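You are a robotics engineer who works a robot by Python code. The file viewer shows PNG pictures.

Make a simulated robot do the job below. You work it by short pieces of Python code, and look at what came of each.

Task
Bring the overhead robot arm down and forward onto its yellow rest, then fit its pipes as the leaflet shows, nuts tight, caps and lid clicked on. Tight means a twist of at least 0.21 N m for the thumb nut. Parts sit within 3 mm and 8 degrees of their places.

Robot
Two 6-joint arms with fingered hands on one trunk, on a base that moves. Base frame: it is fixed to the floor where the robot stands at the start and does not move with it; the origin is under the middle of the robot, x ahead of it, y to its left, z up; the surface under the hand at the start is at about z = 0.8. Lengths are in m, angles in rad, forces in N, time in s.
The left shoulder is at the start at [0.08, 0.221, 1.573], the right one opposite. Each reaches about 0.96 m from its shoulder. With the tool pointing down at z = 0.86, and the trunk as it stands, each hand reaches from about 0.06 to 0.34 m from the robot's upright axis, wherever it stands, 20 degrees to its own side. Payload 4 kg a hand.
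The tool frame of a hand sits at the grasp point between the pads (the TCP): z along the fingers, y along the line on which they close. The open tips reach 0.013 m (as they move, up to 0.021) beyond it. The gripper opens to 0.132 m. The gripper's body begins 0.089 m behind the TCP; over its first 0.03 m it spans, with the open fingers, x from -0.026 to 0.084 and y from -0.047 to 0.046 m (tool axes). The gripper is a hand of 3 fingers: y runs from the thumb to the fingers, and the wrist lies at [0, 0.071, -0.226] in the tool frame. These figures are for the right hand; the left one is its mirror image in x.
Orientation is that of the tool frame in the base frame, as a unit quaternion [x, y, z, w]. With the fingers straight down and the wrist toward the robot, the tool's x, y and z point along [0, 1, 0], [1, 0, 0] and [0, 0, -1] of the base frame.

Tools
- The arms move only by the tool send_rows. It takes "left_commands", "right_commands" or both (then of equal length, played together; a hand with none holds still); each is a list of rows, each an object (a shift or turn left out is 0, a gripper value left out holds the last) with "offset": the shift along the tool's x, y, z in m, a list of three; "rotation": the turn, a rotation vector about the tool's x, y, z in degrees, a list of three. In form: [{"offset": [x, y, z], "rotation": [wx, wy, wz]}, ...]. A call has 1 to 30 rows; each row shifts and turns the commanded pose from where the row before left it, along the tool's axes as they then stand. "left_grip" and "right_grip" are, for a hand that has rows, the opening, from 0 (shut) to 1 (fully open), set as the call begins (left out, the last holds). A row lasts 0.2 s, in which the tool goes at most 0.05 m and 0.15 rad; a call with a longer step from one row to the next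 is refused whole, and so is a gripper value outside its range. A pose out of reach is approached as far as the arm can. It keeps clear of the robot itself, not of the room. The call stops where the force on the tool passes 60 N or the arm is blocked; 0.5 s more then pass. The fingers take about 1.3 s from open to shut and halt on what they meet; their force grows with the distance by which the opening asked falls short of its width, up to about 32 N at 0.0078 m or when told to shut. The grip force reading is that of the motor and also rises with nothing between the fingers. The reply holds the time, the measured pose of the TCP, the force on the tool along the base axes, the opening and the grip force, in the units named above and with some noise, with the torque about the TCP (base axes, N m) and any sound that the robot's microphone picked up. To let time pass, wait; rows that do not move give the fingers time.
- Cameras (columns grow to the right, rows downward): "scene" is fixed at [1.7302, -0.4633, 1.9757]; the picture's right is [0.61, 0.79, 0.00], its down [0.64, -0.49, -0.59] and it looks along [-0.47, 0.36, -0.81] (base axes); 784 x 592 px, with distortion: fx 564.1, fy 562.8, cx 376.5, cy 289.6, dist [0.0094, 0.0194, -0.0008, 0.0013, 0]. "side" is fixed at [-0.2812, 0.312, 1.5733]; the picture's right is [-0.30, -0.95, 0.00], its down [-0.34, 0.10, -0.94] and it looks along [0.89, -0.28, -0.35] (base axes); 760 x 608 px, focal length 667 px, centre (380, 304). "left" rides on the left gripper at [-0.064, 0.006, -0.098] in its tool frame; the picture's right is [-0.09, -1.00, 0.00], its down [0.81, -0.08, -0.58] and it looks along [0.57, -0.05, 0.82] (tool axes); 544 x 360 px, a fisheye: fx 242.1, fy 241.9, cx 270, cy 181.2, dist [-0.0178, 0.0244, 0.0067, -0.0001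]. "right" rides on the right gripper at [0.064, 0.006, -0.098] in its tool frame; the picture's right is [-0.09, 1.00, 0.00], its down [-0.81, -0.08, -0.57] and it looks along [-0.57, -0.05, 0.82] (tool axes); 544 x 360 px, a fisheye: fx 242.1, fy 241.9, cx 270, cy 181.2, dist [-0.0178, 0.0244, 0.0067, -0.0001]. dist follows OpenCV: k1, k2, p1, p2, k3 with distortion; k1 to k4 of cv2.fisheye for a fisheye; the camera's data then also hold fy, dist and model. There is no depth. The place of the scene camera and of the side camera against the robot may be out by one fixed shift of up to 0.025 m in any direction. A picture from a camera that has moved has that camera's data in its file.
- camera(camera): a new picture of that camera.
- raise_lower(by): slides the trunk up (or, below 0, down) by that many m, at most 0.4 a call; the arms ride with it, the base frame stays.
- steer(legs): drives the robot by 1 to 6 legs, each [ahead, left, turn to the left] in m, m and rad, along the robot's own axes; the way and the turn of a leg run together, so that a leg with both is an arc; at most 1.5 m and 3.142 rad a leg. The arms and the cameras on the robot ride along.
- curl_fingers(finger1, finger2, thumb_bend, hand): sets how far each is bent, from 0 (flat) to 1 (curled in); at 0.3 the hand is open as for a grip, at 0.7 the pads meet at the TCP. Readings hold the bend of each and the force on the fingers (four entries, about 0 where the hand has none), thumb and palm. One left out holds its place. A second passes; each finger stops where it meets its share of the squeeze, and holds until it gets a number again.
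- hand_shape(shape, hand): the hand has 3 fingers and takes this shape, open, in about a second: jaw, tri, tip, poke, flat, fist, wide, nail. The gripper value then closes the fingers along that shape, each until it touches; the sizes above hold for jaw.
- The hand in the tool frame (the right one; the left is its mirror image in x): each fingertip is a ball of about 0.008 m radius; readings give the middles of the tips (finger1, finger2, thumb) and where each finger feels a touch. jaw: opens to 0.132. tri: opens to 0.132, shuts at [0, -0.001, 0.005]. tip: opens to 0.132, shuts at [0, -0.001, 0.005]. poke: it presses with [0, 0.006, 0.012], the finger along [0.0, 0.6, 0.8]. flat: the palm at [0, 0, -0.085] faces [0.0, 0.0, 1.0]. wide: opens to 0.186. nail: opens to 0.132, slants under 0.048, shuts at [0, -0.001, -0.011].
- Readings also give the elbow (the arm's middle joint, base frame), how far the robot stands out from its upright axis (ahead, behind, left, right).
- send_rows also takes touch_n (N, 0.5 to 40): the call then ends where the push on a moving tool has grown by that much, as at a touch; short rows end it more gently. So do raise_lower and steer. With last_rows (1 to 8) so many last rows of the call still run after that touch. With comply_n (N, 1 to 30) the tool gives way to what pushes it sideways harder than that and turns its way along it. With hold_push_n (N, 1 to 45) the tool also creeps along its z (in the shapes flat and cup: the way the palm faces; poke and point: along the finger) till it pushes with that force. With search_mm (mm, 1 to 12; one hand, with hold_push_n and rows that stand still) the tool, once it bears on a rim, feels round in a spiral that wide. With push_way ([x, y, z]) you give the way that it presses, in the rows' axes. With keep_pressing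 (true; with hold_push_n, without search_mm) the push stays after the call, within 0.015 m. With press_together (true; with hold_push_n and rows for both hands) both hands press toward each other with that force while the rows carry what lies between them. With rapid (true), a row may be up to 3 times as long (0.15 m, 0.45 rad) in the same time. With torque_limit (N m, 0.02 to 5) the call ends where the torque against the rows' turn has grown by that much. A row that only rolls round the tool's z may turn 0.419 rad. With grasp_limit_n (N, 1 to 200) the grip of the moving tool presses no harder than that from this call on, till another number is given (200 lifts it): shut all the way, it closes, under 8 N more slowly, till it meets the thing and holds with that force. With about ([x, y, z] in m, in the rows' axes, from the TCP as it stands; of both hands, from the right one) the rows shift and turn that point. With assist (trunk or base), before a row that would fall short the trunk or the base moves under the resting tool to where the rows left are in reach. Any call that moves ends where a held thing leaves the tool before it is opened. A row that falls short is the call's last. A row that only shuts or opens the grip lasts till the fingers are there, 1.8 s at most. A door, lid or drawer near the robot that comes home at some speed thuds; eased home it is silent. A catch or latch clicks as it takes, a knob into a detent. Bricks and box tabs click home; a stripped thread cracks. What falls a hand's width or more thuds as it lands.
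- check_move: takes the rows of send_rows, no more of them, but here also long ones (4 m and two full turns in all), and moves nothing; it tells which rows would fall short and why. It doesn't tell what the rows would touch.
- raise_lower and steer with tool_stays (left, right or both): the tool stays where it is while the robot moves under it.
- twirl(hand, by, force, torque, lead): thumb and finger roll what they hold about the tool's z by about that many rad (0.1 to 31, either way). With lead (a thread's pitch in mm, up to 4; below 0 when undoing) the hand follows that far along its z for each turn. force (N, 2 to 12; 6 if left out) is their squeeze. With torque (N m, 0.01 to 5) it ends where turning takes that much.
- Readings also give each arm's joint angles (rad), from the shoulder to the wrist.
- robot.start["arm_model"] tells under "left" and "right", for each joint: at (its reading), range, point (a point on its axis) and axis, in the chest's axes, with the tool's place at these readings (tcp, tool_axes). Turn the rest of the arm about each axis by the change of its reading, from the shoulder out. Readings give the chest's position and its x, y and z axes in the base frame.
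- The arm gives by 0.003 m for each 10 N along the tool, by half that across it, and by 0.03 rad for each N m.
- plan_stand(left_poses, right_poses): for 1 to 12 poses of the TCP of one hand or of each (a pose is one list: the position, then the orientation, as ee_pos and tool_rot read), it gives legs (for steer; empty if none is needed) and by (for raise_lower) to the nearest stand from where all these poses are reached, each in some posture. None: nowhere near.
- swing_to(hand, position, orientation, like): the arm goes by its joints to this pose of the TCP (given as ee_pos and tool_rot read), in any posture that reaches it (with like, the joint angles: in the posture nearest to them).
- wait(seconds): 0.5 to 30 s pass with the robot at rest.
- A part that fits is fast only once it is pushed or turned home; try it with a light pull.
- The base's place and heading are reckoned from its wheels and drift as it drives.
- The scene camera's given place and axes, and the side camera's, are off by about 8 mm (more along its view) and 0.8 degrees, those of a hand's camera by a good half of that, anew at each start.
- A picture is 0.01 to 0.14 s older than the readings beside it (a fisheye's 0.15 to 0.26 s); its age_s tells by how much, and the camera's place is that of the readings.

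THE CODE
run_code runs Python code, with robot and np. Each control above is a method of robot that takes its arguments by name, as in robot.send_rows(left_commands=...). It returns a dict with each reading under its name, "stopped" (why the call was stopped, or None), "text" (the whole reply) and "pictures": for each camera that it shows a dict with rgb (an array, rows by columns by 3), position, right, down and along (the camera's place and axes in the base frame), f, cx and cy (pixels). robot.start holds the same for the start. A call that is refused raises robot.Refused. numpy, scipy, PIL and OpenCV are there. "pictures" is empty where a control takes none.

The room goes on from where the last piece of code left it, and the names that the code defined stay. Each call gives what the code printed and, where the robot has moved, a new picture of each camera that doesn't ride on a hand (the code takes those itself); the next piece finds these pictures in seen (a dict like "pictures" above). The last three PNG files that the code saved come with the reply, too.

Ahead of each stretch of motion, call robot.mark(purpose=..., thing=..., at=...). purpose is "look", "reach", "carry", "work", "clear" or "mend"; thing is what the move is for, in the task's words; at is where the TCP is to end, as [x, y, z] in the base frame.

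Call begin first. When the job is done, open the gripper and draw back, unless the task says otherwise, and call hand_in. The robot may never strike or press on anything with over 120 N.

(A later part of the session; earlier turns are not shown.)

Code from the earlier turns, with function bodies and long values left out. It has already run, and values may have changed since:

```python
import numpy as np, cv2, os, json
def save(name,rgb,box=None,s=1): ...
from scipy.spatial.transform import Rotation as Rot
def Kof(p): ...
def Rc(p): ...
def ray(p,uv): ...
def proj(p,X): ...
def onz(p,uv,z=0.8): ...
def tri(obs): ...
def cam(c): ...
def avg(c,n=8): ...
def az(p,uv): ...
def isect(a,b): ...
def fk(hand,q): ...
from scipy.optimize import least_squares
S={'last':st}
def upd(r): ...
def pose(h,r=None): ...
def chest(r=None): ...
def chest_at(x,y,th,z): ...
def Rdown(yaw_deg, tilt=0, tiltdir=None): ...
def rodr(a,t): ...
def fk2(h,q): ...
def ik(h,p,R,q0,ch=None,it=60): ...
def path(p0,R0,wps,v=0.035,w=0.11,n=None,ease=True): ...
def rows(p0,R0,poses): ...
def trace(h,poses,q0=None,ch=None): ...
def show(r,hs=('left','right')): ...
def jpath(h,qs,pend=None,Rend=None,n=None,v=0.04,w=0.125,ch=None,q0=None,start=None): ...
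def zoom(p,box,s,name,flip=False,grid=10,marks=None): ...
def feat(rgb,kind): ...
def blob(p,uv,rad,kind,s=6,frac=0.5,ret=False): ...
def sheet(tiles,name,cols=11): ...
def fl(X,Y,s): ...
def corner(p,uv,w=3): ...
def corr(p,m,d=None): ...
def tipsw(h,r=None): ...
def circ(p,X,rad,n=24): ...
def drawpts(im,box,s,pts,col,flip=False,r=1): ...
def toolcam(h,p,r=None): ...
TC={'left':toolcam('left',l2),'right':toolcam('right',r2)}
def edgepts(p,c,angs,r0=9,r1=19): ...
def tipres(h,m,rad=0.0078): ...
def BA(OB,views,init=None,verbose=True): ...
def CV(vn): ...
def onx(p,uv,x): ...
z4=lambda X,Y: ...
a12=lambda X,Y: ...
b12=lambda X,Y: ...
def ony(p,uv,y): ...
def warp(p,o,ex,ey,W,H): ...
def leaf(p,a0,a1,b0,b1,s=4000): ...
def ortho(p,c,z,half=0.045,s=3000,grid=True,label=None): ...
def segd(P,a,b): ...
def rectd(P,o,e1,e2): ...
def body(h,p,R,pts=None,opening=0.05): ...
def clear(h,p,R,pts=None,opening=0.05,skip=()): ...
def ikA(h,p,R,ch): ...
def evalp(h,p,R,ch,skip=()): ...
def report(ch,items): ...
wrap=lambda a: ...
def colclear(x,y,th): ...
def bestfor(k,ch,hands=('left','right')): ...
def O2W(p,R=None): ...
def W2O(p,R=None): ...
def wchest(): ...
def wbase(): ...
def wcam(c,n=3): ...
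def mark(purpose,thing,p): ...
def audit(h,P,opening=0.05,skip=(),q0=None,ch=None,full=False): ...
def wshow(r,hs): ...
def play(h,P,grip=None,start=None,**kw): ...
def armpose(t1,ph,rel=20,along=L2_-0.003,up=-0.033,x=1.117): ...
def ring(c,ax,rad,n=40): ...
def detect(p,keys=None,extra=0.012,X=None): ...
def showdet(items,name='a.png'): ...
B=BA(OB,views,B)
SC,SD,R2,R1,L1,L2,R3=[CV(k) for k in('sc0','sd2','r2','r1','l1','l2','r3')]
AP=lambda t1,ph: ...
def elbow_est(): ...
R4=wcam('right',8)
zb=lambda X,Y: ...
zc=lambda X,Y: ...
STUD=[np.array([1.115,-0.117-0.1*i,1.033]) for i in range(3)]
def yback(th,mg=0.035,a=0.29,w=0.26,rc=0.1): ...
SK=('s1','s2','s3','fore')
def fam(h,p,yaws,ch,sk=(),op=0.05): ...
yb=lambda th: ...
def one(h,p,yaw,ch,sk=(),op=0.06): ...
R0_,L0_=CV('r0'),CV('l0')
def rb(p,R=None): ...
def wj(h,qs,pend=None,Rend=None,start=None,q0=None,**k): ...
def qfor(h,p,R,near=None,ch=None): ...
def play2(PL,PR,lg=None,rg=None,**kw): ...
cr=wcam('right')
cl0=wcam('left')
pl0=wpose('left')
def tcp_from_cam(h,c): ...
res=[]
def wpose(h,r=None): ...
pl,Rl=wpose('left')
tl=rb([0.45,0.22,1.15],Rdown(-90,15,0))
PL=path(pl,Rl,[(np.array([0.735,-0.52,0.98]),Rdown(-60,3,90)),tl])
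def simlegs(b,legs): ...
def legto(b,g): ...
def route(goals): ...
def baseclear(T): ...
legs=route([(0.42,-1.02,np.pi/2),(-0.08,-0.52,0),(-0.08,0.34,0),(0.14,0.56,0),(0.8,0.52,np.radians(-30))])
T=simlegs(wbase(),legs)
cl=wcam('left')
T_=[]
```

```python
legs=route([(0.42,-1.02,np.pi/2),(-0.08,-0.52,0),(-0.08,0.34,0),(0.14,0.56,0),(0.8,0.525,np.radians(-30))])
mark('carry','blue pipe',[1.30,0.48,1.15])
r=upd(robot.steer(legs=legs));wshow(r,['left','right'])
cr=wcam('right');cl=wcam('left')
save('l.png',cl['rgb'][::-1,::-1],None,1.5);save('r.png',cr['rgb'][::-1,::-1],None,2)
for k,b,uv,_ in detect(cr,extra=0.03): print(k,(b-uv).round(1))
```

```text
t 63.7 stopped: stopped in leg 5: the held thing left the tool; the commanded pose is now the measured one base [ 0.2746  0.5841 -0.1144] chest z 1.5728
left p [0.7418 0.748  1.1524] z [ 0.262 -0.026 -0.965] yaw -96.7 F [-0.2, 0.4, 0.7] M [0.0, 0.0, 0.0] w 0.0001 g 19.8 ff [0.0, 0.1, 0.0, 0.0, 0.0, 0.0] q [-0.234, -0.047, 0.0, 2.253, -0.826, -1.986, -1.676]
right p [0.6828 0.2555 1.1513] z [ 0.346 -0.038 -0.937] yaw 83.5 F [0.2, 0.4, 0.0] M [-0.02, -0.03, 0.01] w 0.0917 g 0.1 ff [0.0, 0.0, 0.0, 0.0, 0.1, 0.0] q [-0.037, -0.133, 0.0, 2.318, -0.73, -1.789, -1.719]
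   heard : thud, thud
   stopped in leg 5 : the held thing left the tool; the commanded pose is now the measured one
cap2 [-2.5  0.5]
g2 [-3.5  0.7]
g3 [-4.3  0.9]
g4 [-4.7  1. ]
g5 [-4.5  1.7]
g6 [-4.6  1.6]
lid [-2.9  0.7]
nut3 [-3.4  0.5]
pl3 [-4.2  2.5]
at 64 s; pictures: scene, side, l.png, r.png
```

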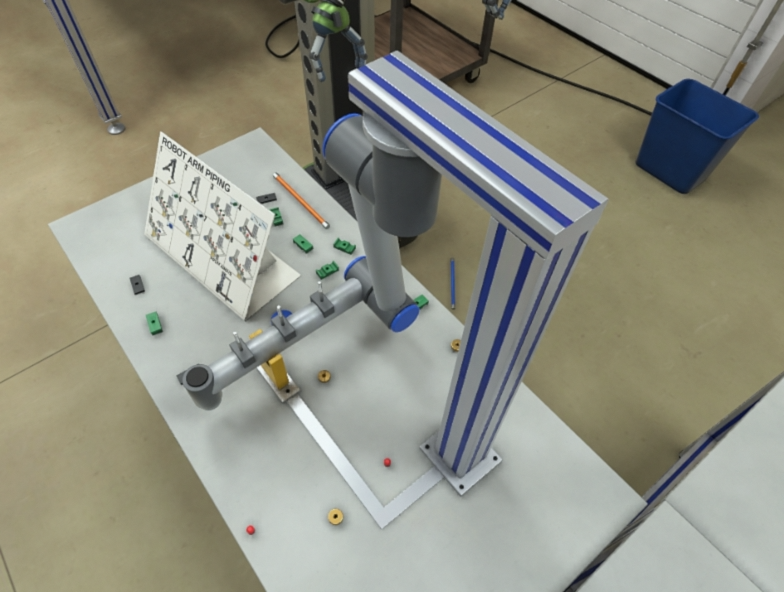

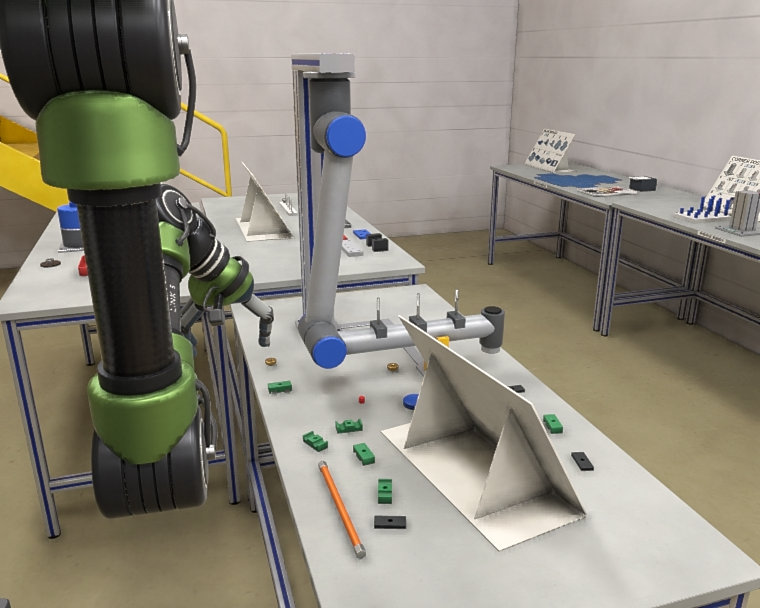

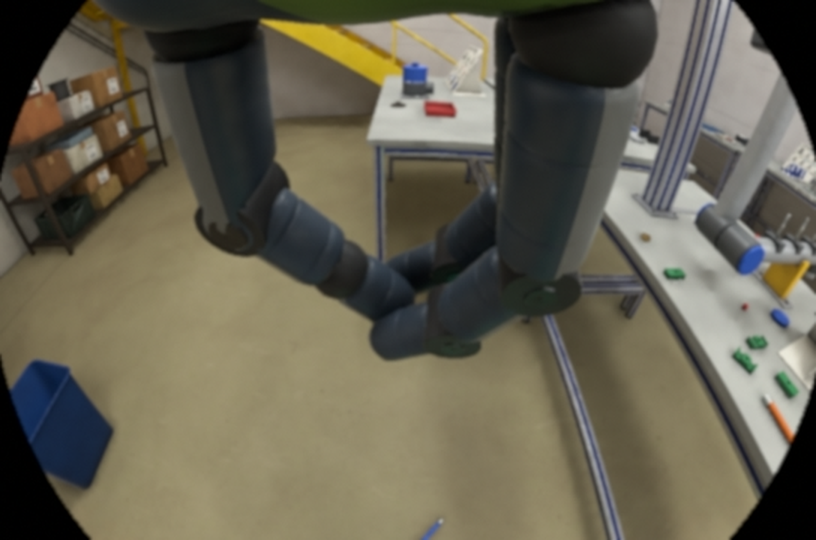

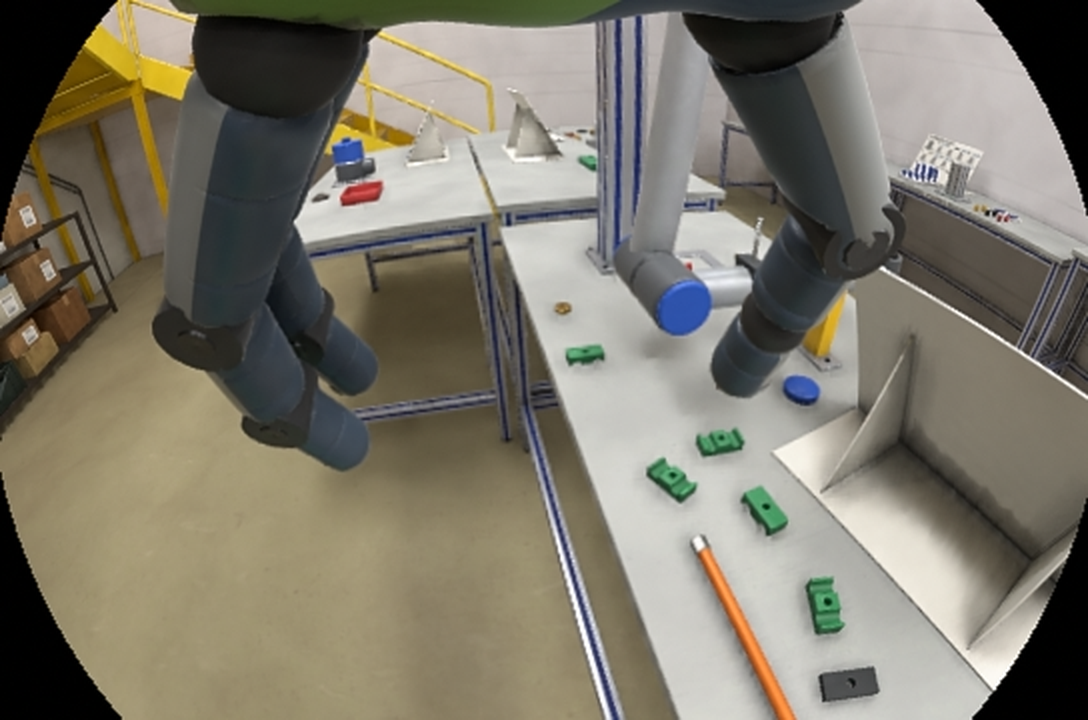

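```python
def reloc(c_list,keys=None,extra=0.02,verbose=True):
    obs=[]
    for c,h in c_list:
        for k,b,uv,_ in detect(c,keys,extra): obs.append((c['raw'],h,k,b))
    def res(d): return np.concatenate([proj(corr(p,B['m'][h],d),B['X'][k])-b for p,h,k,b in obs]+[(d-S['d'])/0.05])
    s=least_squares(res,S['d'],loss='cauchy',f_scale=0.7,x_scale=0.01);e=s.fun[:-3].reshape(-1,2)
    if verbose: print('drift',S['d'],'->',s.x,[(o[2],k.round(1).tolist()) for o,k in zip(obs,e)])
    S['d']=s.x;return s.x
mark('mend','blue pipe',[0.7,0.7,0.015])
r=upd(robot.wait(seconds=0.5))
cr=wcam('right');cl=wcam('left')
reloc([(cr,'right'),(cl,'left')],['g2','g3','g4','g5','g6','lid','nut3','pl3'])
cr=wcam('right');cl=wcam('left');s6=wcam('scene',6);print(wbase())
print(onz(s6,[(452,258),(453,309)],0.008))
save('a.png',np.hstack([ortho(s6,(0.7,0.72),0.008,(0.3,0.25),1300,grid=False),ortho(cl,(0.7,0.72),0.008,(0.3,0.25),1300,grid=False)]))
zoom(s6,(380,210,500,330),7,'b.png')
```

```text
drift [ 0.0068 -0.0078 -0.0144] -> [ 0.0101  0.0025 -0.011 ] [('g2', [-0.9, -0.7]), ('g3', [0.0, -0.1]), ('g4', [-0.6, 0.4]), ('g5', [0.3, 0.2]), ('g6', [0.5, 1.3]), ('lid', [0.0, -0.5]), ('nut3', [-0.9, -0.5]), ('pl3', [-0.2, 1.6]), ('g2', [0.2, -1.0]), ('g3', [0.6, -0.9]), ('g4', [0.3, -0.6]), ('g5', [0.7, -0.9]), ('lid', [0.2, -1.1]), ('nut3', [0.3, -0.9])]
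[ 0.2747  0.594  -0.116 ]
[[0.6978 0.7875 0.008 ]
 [0.903  0.6051 0.008 ]]
at 64 s; pictures: scene, side, a.png, b.png
```

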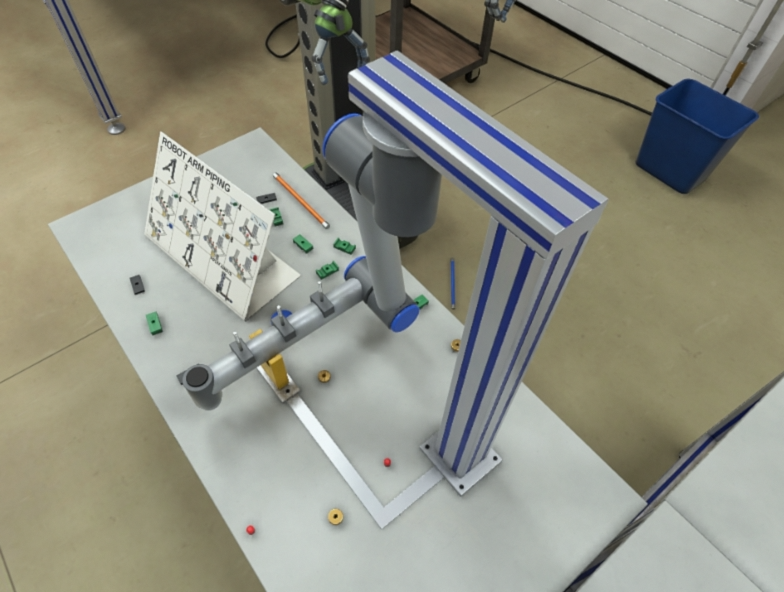

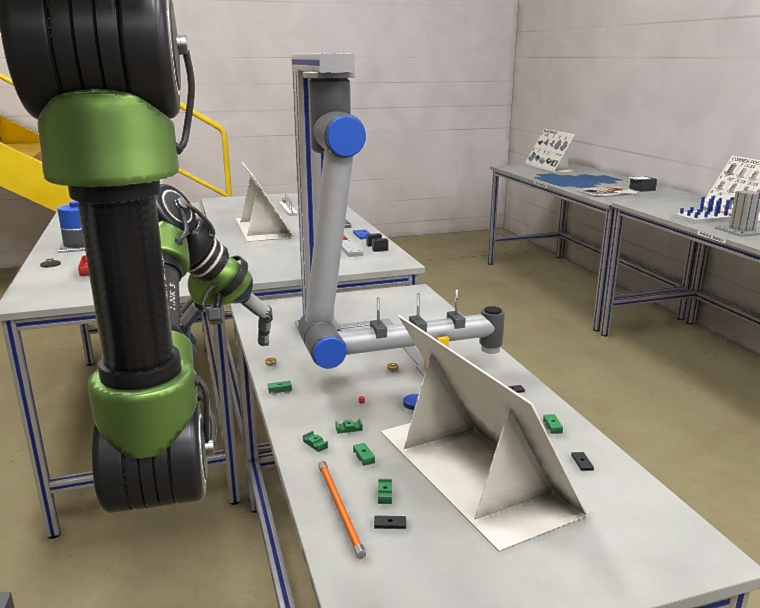

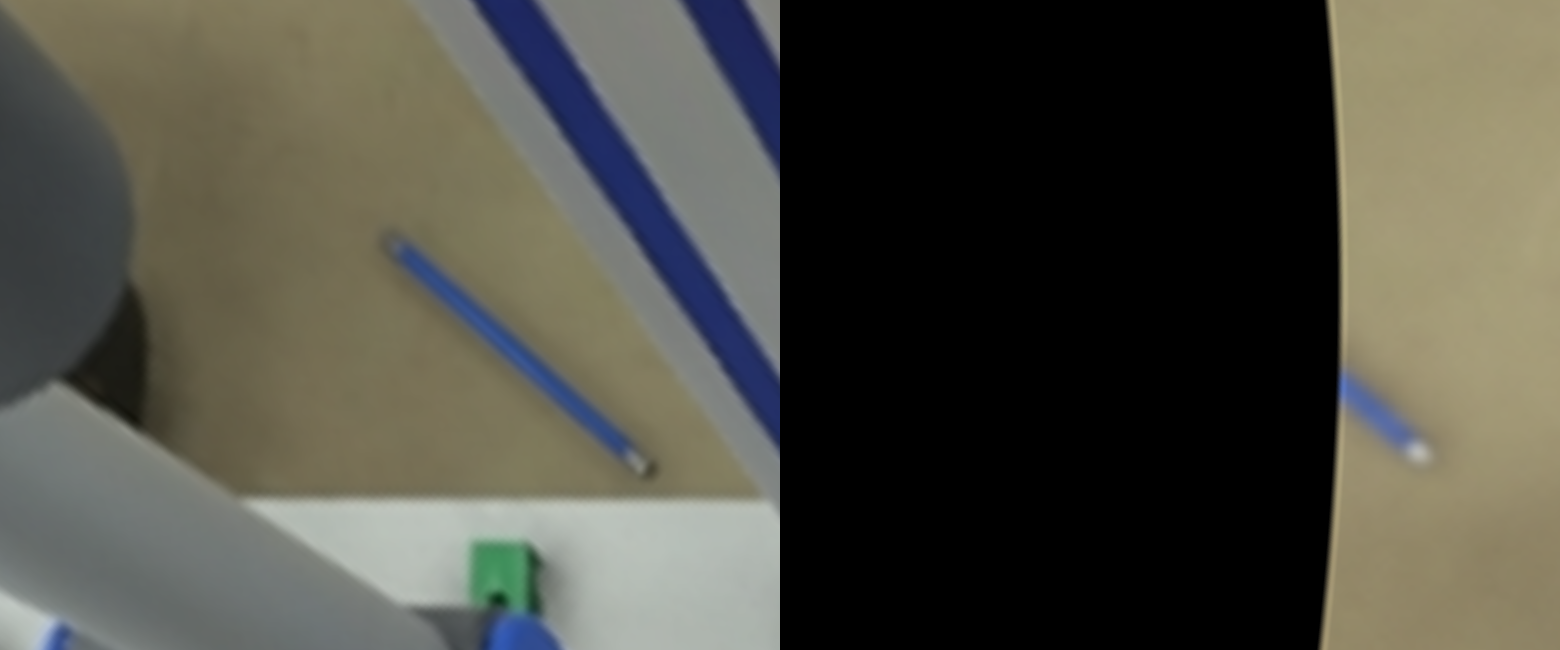

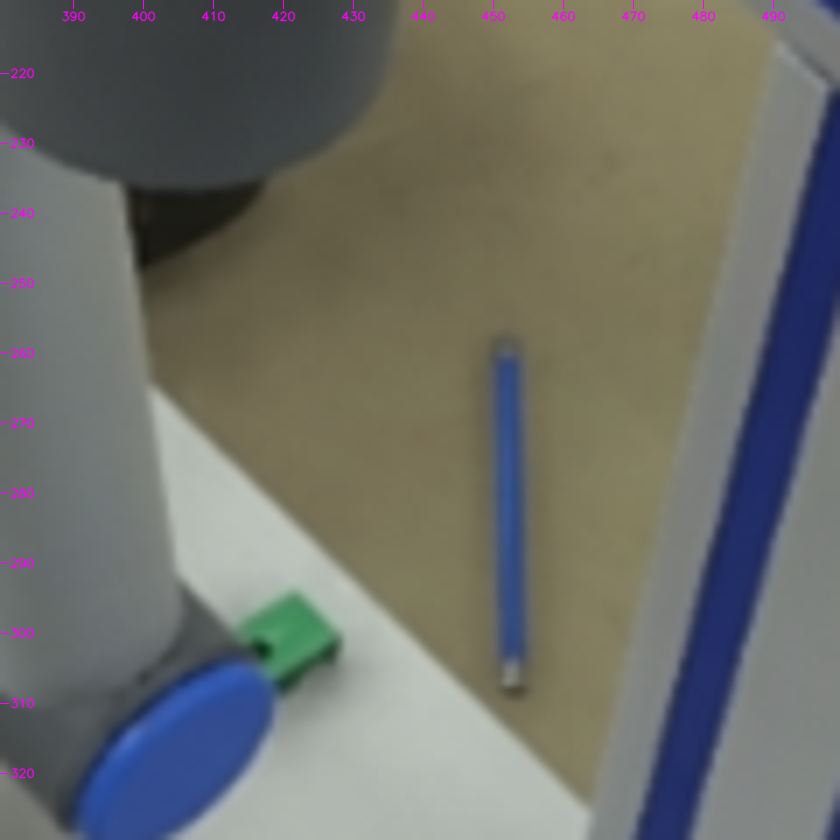

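```python
mark('mend','blue pipe',[0.798,0.698,0.015])
r=upd(robot.hand_shape(shape='nail',hand='left'));wshow(r,['left']);print(r['left_fingertips'],r['left_bend'])
cl=wcam('left');save('l.png',cl['rgb'][::-1,::-1],None,2)
```

```text
t 65.1 stopped: None base [ 0.2745  0.5939 -0.116 ] chest z 1.5716
left p [0.7463 0.7593 1.1508] z [ 0.257 -0.028 -0.966] yaw -96.4 F [-0.4, 0.0, -0.3] M [-0.03, -0.02, 0.0] w 0.1296 g 0.0 ff [0.0, 0.0, 0.0, 0.1, 0.0, 0.1] q [-0.234, -0.049, 0.0, 2.257, -0.826, -1.986, -1.677]
[[-0.0125, 0.066, 0.0079], [0.0124, 0.0678, 0.0074], [-0.0005, -0.0704, 0.0062]] [0.34, 0.33, 0.31]
at 65 s; pictures: scene, side, l.png
```

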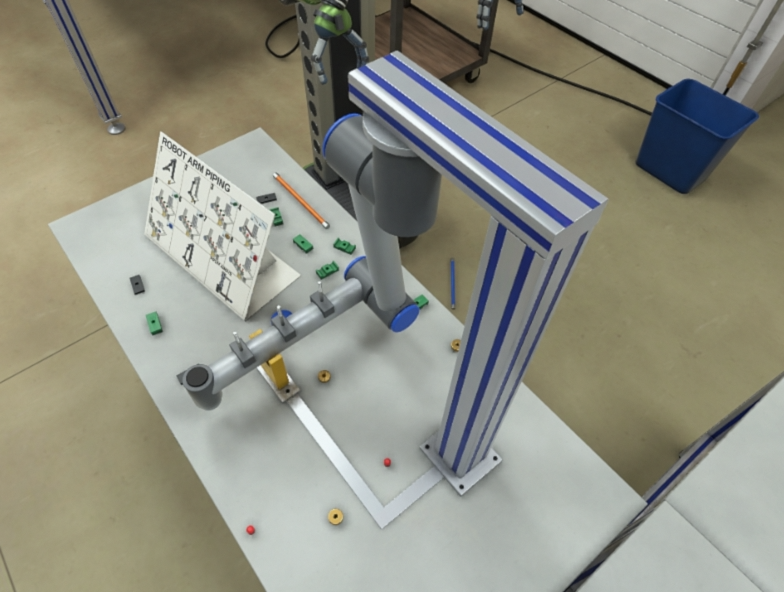

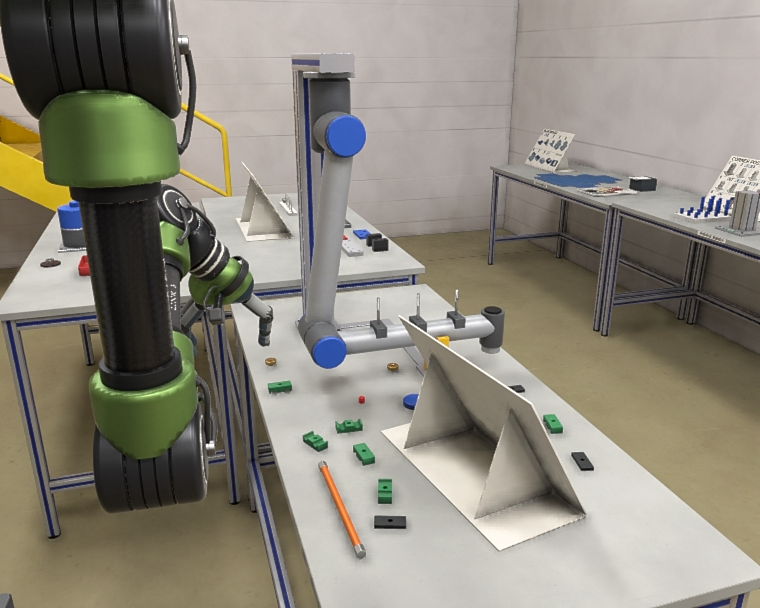

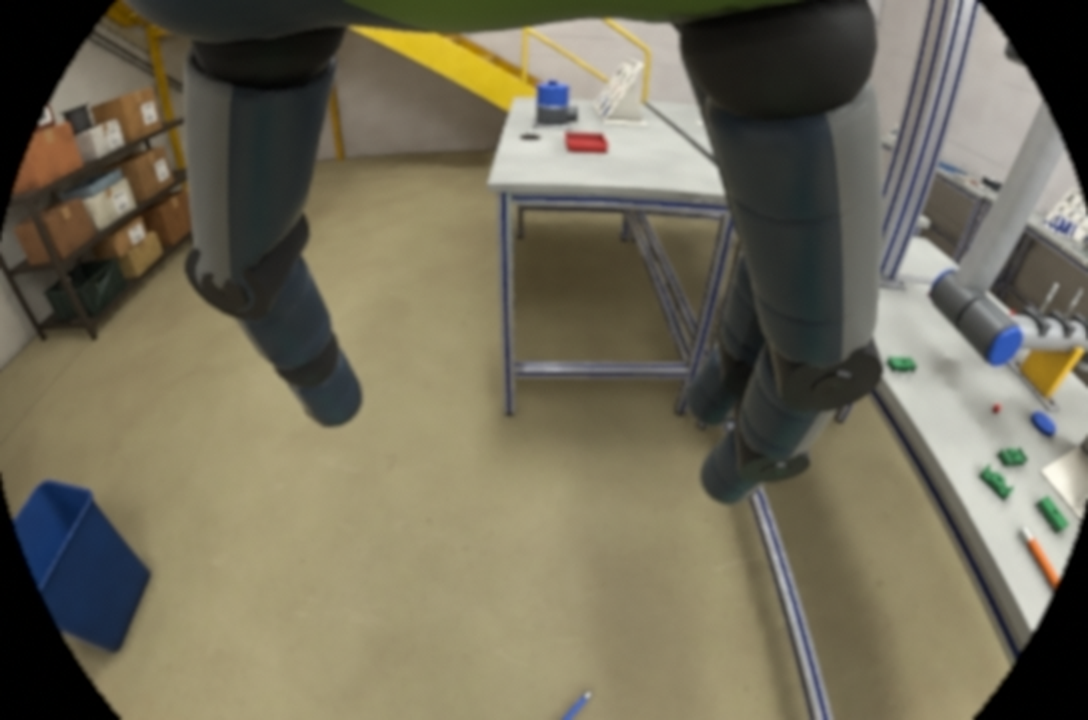

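```python
pl,Rl=wpose('left');pr,Rr=wpose('right')
tl=(np.array([0.798,0.698,0.90]),Rdown(-132));tr_=rb([0.45,-0.17,1.15],Rdown(90,20,0))
PL=path(pl,Rl,[tl]);PR=path(pr,Rr,[tr_],n=len(PL))
ql=audit('left',PL,0.03);qr=audit('right',PR,0.09)
cp,cR=wchest();low=(cp-[0,0,0.8],cR)
for h,P in (('left',[(tl[0]-[0,0,0.8],tl[1]),(np.array([0.798,0.698,0.012]),tl[1])]),('right',[(tr_[0]-[0,0,0.8],tr_[1])])):
    for q,e,pts in trace(h,P,ql if h=='left' else qr,low): print(h,q.round(2),round(e,4),'elbow',pts[3].round(3),'wrist',pts[5].round(3))
mark('mend','blue pipe',[0.798,0.698,0.015])
r=play2(PL,PR,lg=0.25);print(r['left_fingertips'])
```

```text
left rows 10 ikerr 0.0 jointmargin 0.06 max dq 0.12 clear (0.161, 'hand-table', 9) qend [-0.29  0.09  0.    1.37 -0.69 -1.27 -1.75]
right rows 10 ikerr 0.0 jointmargin 0.01 max dq 0.04 clear (0.325, 'elbow-table', 0) qend [-0.39 -0.06  0.    2.24 -0.87 -2.   -1.51]
left [-0.29  0.09  0.    1.37 -0.69 -1.27 -1.75] 0.0 elbow [0.442 0.777 0.402] wrist [0.751 0.645 0.326]
left [-0.29  0.19  0.    0.96 -0.78 -1.05 -1.53] 0.0 elbow [0.477 0.762 0.411] wrist [0.751 0.645 0.238]
right [-0.39 -0.06  0.    2.24 -0.87 -2.   -1.51] 0.0 elbow [0.343 0.371 0.396] wrist [0.633 0.452 0.562]
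t 67.6 stopped: None base [ 0.2745  0.5939 -0.116 ] chest z 1.5721
left p [0.7993 0.6986 0.9001] z [ 0.    -0.001 -1.   ] yaw -131.8 F [0.6, 0.2, -0.4] M [0.01, 0.01, 0.02] w 0.0324 g 0.0 ff [0.0, 0.0, 0.0, 0.2, 0.0, 0.0] q [-0.29, 0.073, 0.0, 1.386, -0.689, -1.276, -1.751]
right p [0.7038 0.3727 1.1485] z [ 0.34  -0.043 -0.94 ] yaw 83.1 F [0.1, -0.1, -0.1] M [0.03, 0.01, 0.0] w 0.0917 g 0.1 ff [0.1, 0.0, 0.0, 0.0, 0.0, 0.1] q [-0.396, -0.066, 0.0, 2.253, -0.876, -2.007, -1.503]
[[-0.0118, 0.0239, -0.0109], [0.0121, 0.0242, -0.0118], [-0.0006, -0.0244, -0.012]]
at 68 s; pictures: scene, side
```

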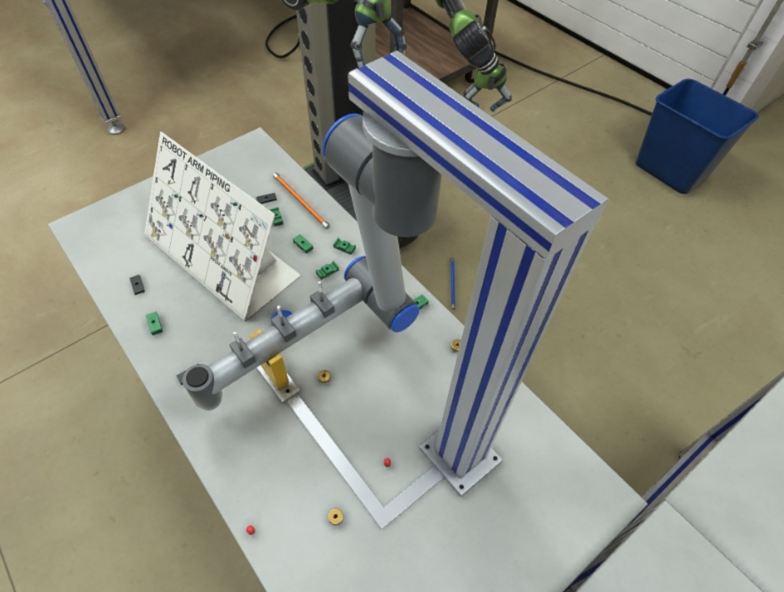

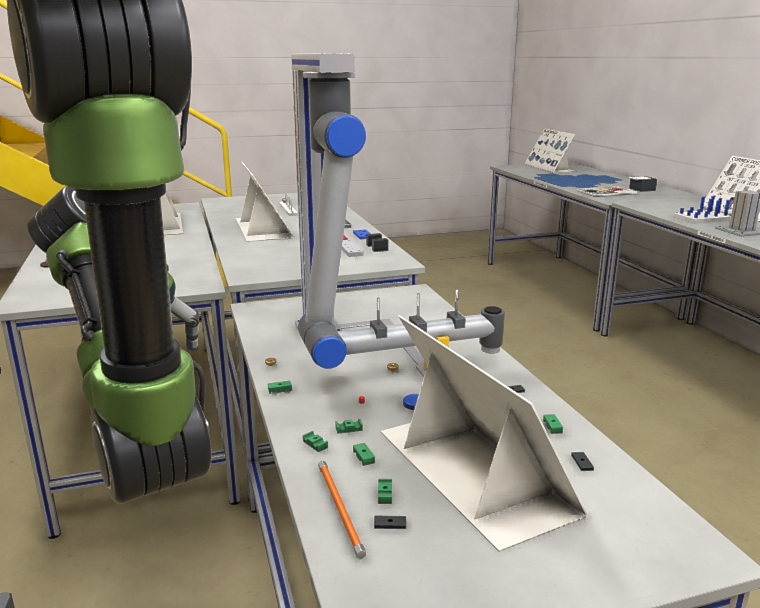

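```python
r=upd(robot.raise_lower(by=-0.4));wshow(r,[])
if r['stopped'] is None:
    r=upd(robot.raise_lower(by=-0.4));wshow(r,['left','right'])
cl=wcam('left');save('l.png',cl['rgb'][::-1,::-1],None,2)
def ortho_dir(p,c,z,yaw,half=(0.17,0.04),s=4000,grid=True):
    a=np.radians(yaw);e1=np.array([np.cos(a),np.sin(a),0]);e2=np.array([-np.sin(a),np.cos(a),0]);hx,hy=half;W,H=int(2*hx*s),int(2*hy*s)
    im=warp(p,np.array([c[0],c[1],z])-hx*e1+hy*e2,2*hx*e1,-2*hy*e2,W,H)
    if grid:
        for i in range(-30,31):
            for j in range(-30,31):
                X,Y=W/2+i*.01*s-.5,H/2-j*.01*s-.5
                if 0<=X<W and 0<=Y<H: cv2.circle(im,(int(round(X)),int(round(Y))),2 if i==j==0 else 1,(255,0,255),-1)
    return im
cr=wcam('right')
save('a.png',np.vstack([ortho_dir(p,(0.798,0.698),0.008,-42) for p in(cl,cr)]))
```

```text
t 73.2 stopped: None base [ 0.2745  0.5939 -0.116 ] chest z 1.1755
t 78.6 stopped: None base [ 0.2745  0.5939 -0.116 ] chest z 0.776
left p [0.7983 0.6973 0.0996] z [ 0.002 -0.002 -1.   ] yaw -131.8 F [-0.2, 0.3, 0.7] M [0.02, -0.01, -0.02] w 0.0331 g 0.0 ff [0.1, 0.0, 0.1, 0.0, 0.1, 0.1] q [-0.29, 0.077, 0.0, 1.379, -0.691, -1.271, -1.745]
right p [0.7024 0.372  0.3503] z [ 0.34  -0.042 -0.94 ] yaw 83.2 F [0.0, 0.2, 0.0] M [-0.02, 0.01, 0.0] w 0.0917 g 0.0 ff [0.0, 0.1, 0.1, 0.0, 0.1, 0.1] q [-0.394, -0.066, 0.0, 2.25, -0.873, -2.004, -1.499]
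at 79 s; pictures: scene, side, l.png, a.png
```

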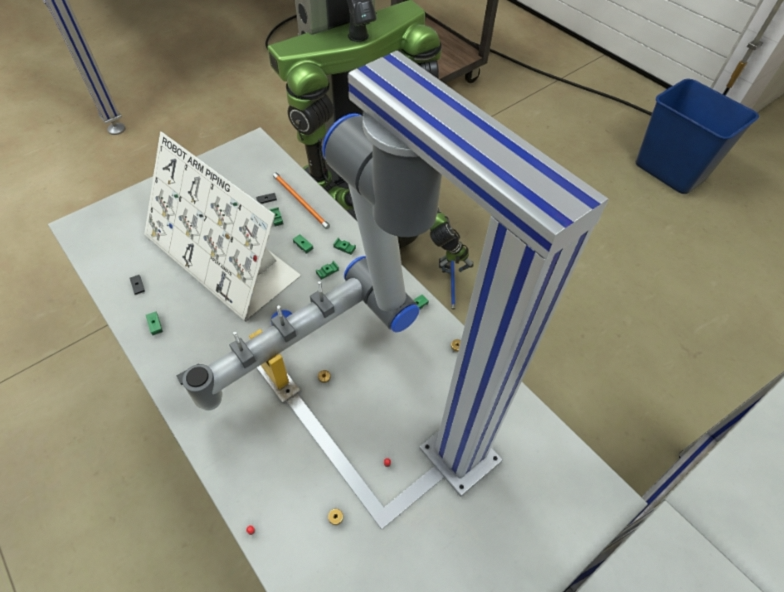

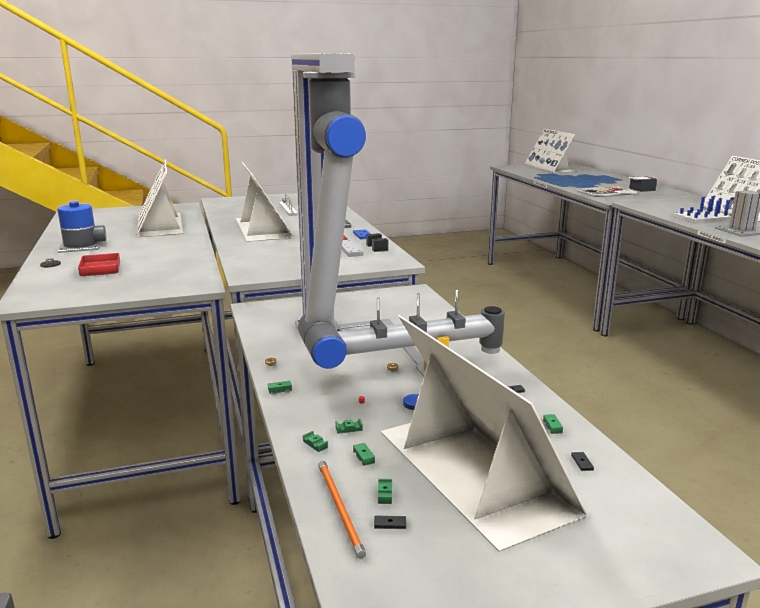

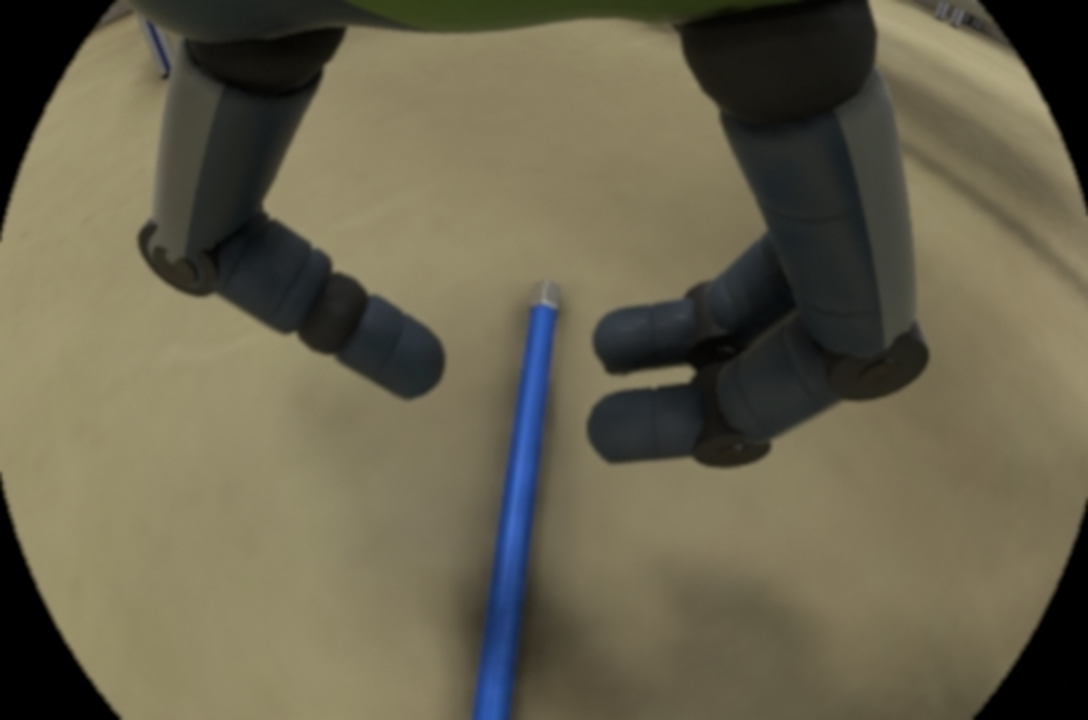

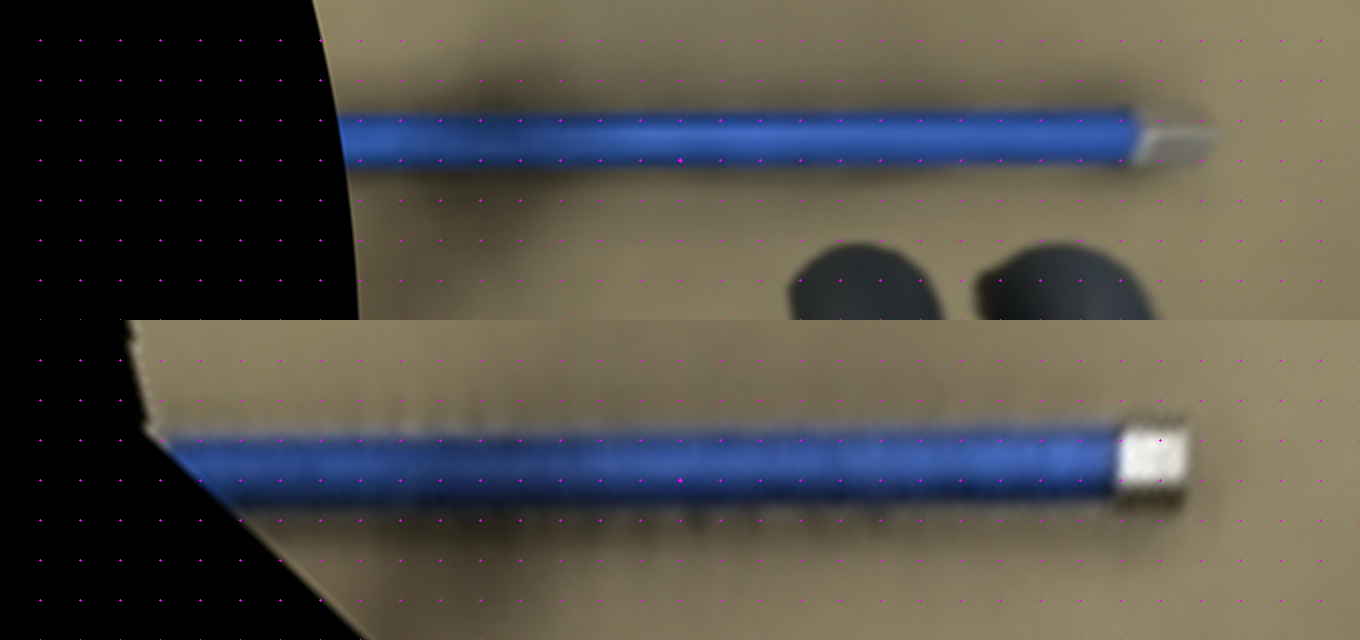

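```python
a=np.radians(-42);e1=np.array([np.cos(a),np.sin(a),0]);e2=np.array([-np.sin(a),np.cos(a),0])
tg=np.array([0.798,0.698,0.003])-0.0055*e1+0.0053*e2;Rg=Rdown(-131.6)
mark('mend','blue pipe',tg)
pl,Rl=wpose('left')
r=play('left',path(pl,Rl,[(tg+[0,0,0.03],Rg),(tg,Rg)],v=0.022),grip=0.2)
def still(h,n,grip=None,**kw):
    a={h+'_commands':[{} for _ in range(n)]}
    if grip is not None:a[h+'_grip']=float(grip)
    r=upd(robot.send_rows(**a,**kw));wshow(r,[h]);print('  tips',r[h+'_fingertips']);return r
r=still('left',5,hold_push_n=3)
cl=wcam('left');save('l.png',cl['rgb'][::-1,::-1],None,2)
```

```text
t 80.2 stopped: None base [ 0.2745  0.5939 -0.116 ] chest z 0.776
left p [0.7965 0.7061 0.0041] z [-0.001  0.    -1.   ] yaw -131.9 F [-0.7, -0.2, -0.4] M [0.0, 0.0, -0.02] w 0.026 g 0.1 ff [0.1, 0.0, 0.1, 0.0, 0.0, 0.0] q [-0.274, 0.187, 0.0, 0.935, -0.792, -1.014, -1.515]
t 81.5 stopped: None base [ 0.2745  0.5939 -0.116 ] chest z 0.776
left p [ 0.7976  0.706  -0.0003] z [-0. -0. -1.] yaw -131.9 F [0.9, 0.9, -0.1] M [0.0, 0.03, -0.01] w 0.026 g 0.0 ff [0.0, 0.0, 0.1, 0.1, 0.0, 0.1] q [-0.274, 0.197, 0.0, 0.902, -0.803, -0.998, -1.496]
   left_mean force : [-0.05, -0.19, 0.05]
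   right_mean force : [-0.27, -0.07, 0.03]
  tips [[-0.0114, 0.0206, -0.0106], [0.0111, 0.0209, -0.0108], [-0.0001, -0.0213, -0.012]]
at 81 s; pictures: scene, side, l.png
```

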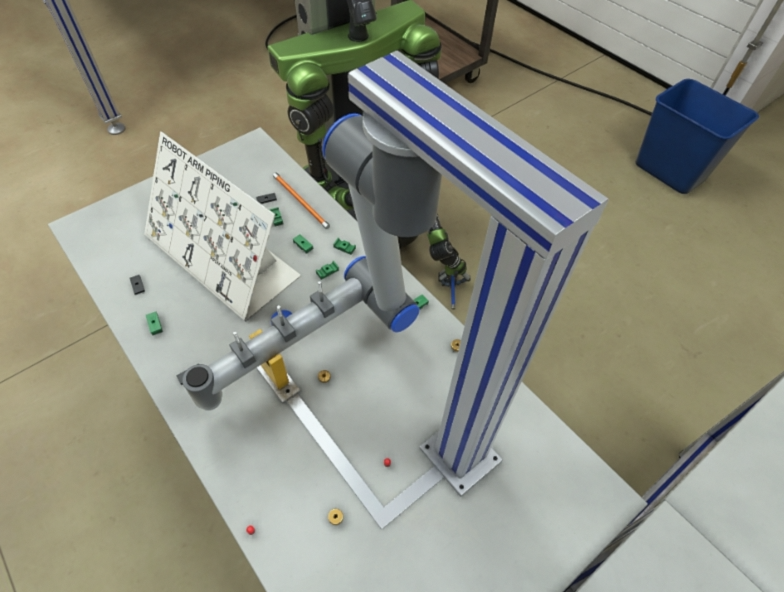

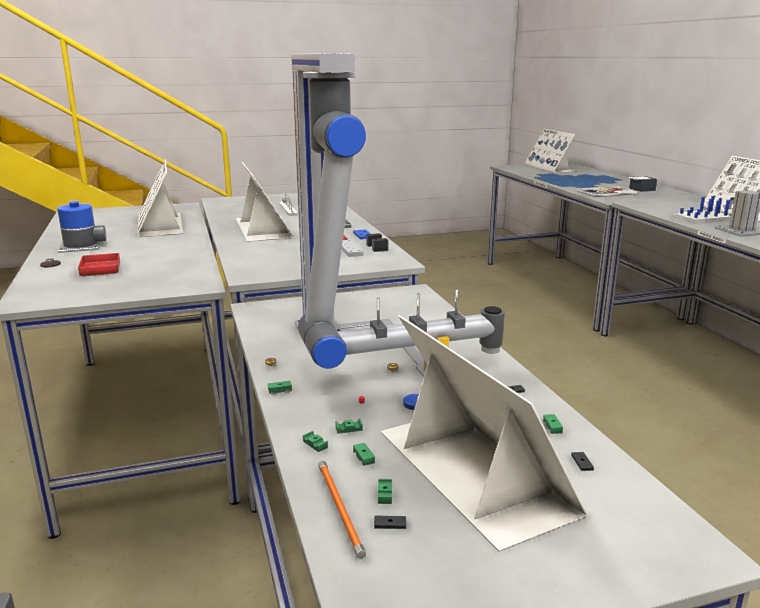

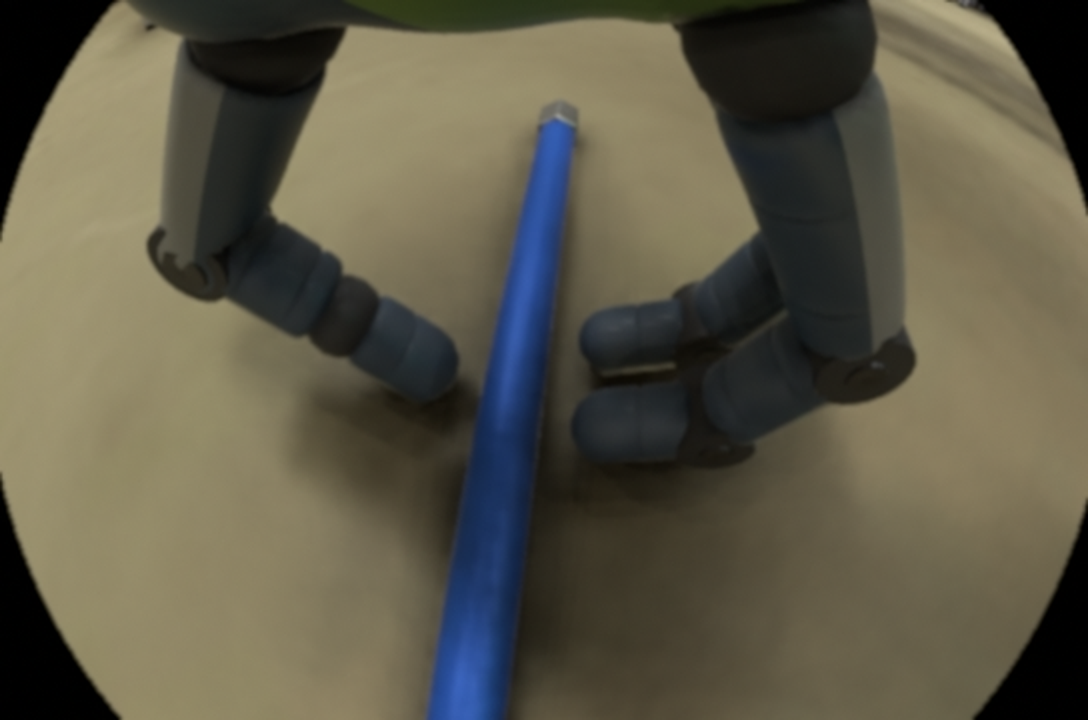

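```python
r=still('left',8,hold_push_n=3)
r=still('left',6,grip=0,hold_push_n=3,grasp_limit_n=5)
cl0=wcam('left');print(wpose('left')[0])
save('l.png',cl0['rgb'][::-1,::-1],None,2)
```

```text
t 83.2 stopped: None base [ 0.2745  0.5939 -0.116 ] chest z 0.776
left p [ 0.7974  0.7051 -0.0021] z [ 0.002  0.003 -1.   ] yaw -131.8 F [-1.3, 0.7, 4.1] M [0.05, -0.03, 0.01] w 0.0262 g 0.1 ff [0.1, 0.1, 0.1, 0.1, 3.4, 0.0] q [-0.274, 0.201, 0.0, 0.895, -0.808, -0.997, -1.489]
   left_mean force : [-0.41, 1.02, 3.05]
   left_touch : [None, None, [0.0006, -0.021, -0.0015]]
   right_mean force : [-0.03, 0.07, -0.11]
  tips [[-0.0114, 0.0206, -0.0106], [0.0111, 0.0209, -0.0108], [-0.0001, -0.0213, -0.012]]
t 85.5 stopped: None base [ 0.2744  0.5939 -0.116 ] chest z 0.776
left p [ 0.797   0.7051 -0.0024] z [ 0.001  0.002 -1.   ] yaw -131.8 F [-0.2, -0.4, 2.1] M [0.0, 0.01, -0.03] w 0.0106 g 5.2 ff [2.6, 2.6, 0.1, 0.1, 6.1, 0.1] q [-0.274, 0.199, 0.0, 0.895, -0.806, -0.997, -1.492]
   left_mean force : [0.49, 0.42, 2.39]
   left_touch : [[-0.0115, 0.0064, -0.0108], [0.0112, 0.0058, -0.0113], [-0.0006, -0.009, -0.009]]
   right_mean force : [0.12, 0.14, -0.27]
  tips [[-0.0119, 0.0132, -0.0107], [0.0113, 0.0127, -0.0099], [-0.0003, -0.0139, -0.0123]]
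[ 0.797   0.7051 -0.0024]
at 86 s; pictures: scene, side, l.png
```

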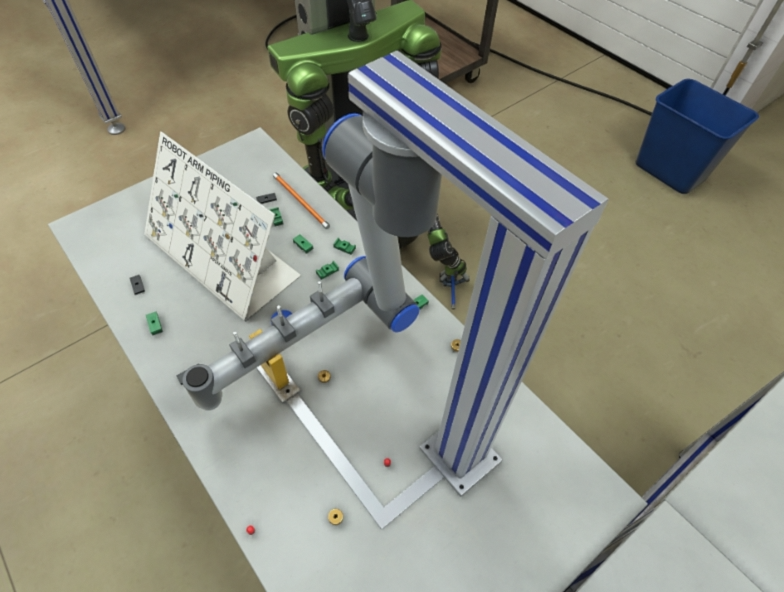

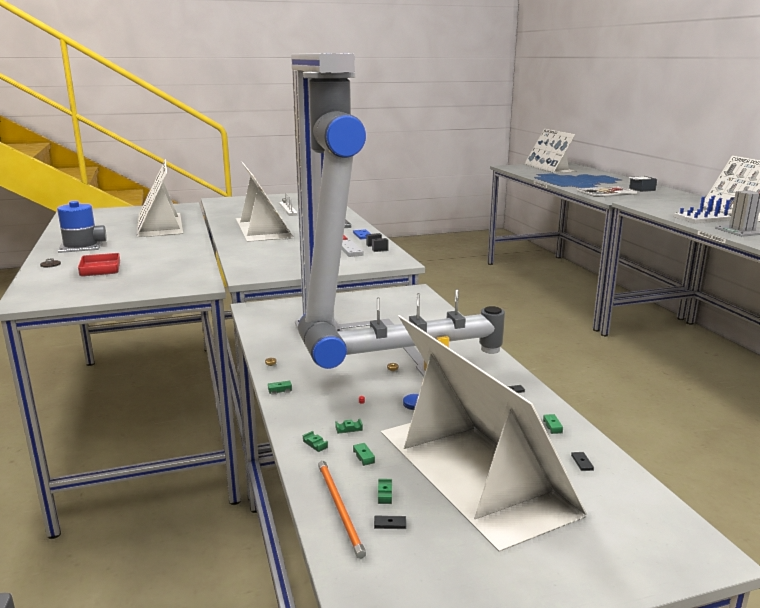

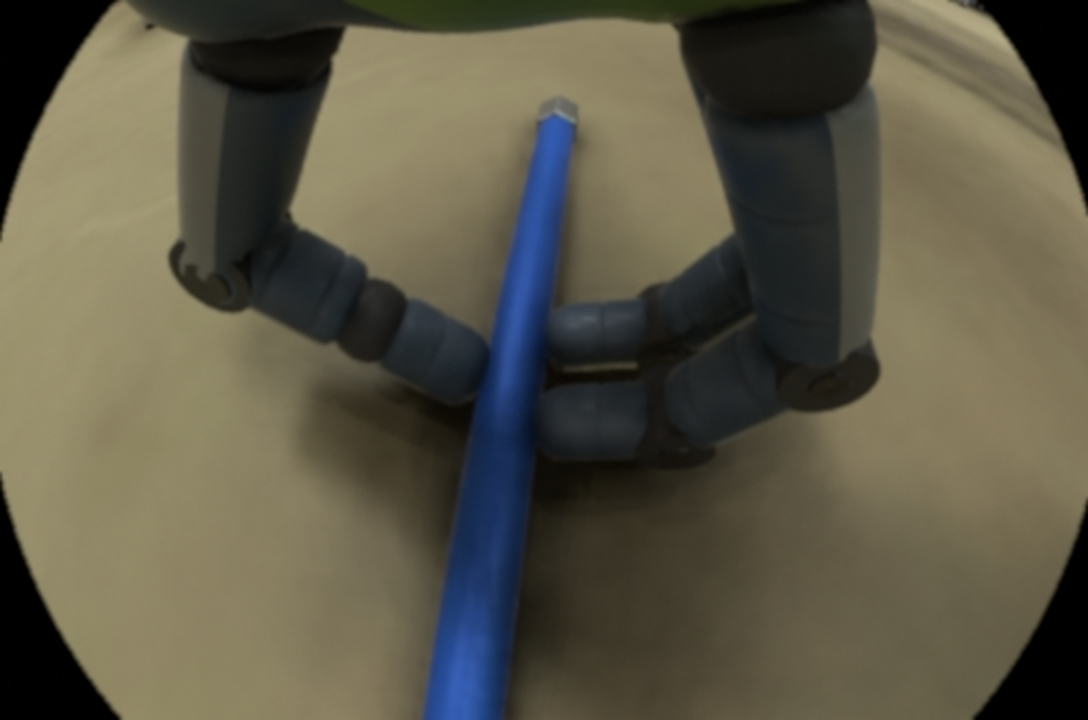

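```python
def pipe_end(c):
    a=c['rgb'].astype(float);f=a[...,2]-a[...,0];out=[]
    col=f[:,255:275].max(1);v=np.where(col[200:330]>25)[0].max()+200
    vv=v+(col[v]-25)/(col[v]-col[v+1]);out.append(round(vv,2))
    for row in (20,150,280):
        x=f[row];w=np.clip((x+10)/60,0,1);w[:230]=0;w[335:]=0;out.append((round((w*np.arange(544)).sum()/w.sum(),2),round(w.sum(),2)))
    return str(out).replace('np.float64','')
print(pipe_end(cl0))
pl,Rl=wpose('left')
r=play('left',path(pl,Rl,[(pl+[0,0,0.032],Rl)],v=0.008,ease=False));print(pipe_end(wcam('left')))
for i in range(2):
    r=upd(robot.wait(seconds=2));print(r['time'],r['left_mean force'],r['left_width'],r['left_touch'],pipe_end(wcam('left')))
```

```text
[(302.68), ((309.71), (40.02)), ((280.54), (43.23)), ((268.26), (19.72))]
t 87.4 stopped: None base [ 0.2745  0.5939 -0.116 ] chest z 0.776
left p [0.7982 0.704  0.0291] z [-0.002  0.    -1.   ] yaw -131.8 F [0.6, 1.9, -1.0] M [-0.05, -0.01, 0.02] w 0.0102 g 5.0 ff [2.0, 2.1, 0.0, 0.0, 4.3, 0.0] q [-0.274, 0.145, 0.0, 1.077, -0.754, -1.086, -1.592]
   left_touch : [[-0.012, 0.0052, -0.0101], [0.0108, 0.0064, -0.0099], [-0.0001, -0.0072, -0.0105]]
[(303.22), ((308.87), (39.18)), ((279.09), (42.67)), ((268.59), (19.33))]
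89.4 [0.06, 0.03, -0.67] 0.0103 [[-0.011, 0.0064, -0.0102], [0.0125, 0.0061, -0.01], [-0.0005, -0.0079, -0.0118]] [(302.23), ((312.26), (39.43)), ((279.93), (42.68)), ((267.72), (19.4))]
91.4 [-0.08, -0.03, -0.45] 0.0103 [[-0.0108, 0.006, -0.01], [0.0125, 0.006, -0.0096], [0.0, -0.0083, -0.0109]] [(302.21), ((312.27), (39.38)), ((279.81), (42.58)), ((267.71), (19.38))]
at 91 s; pictures: scene, side
```

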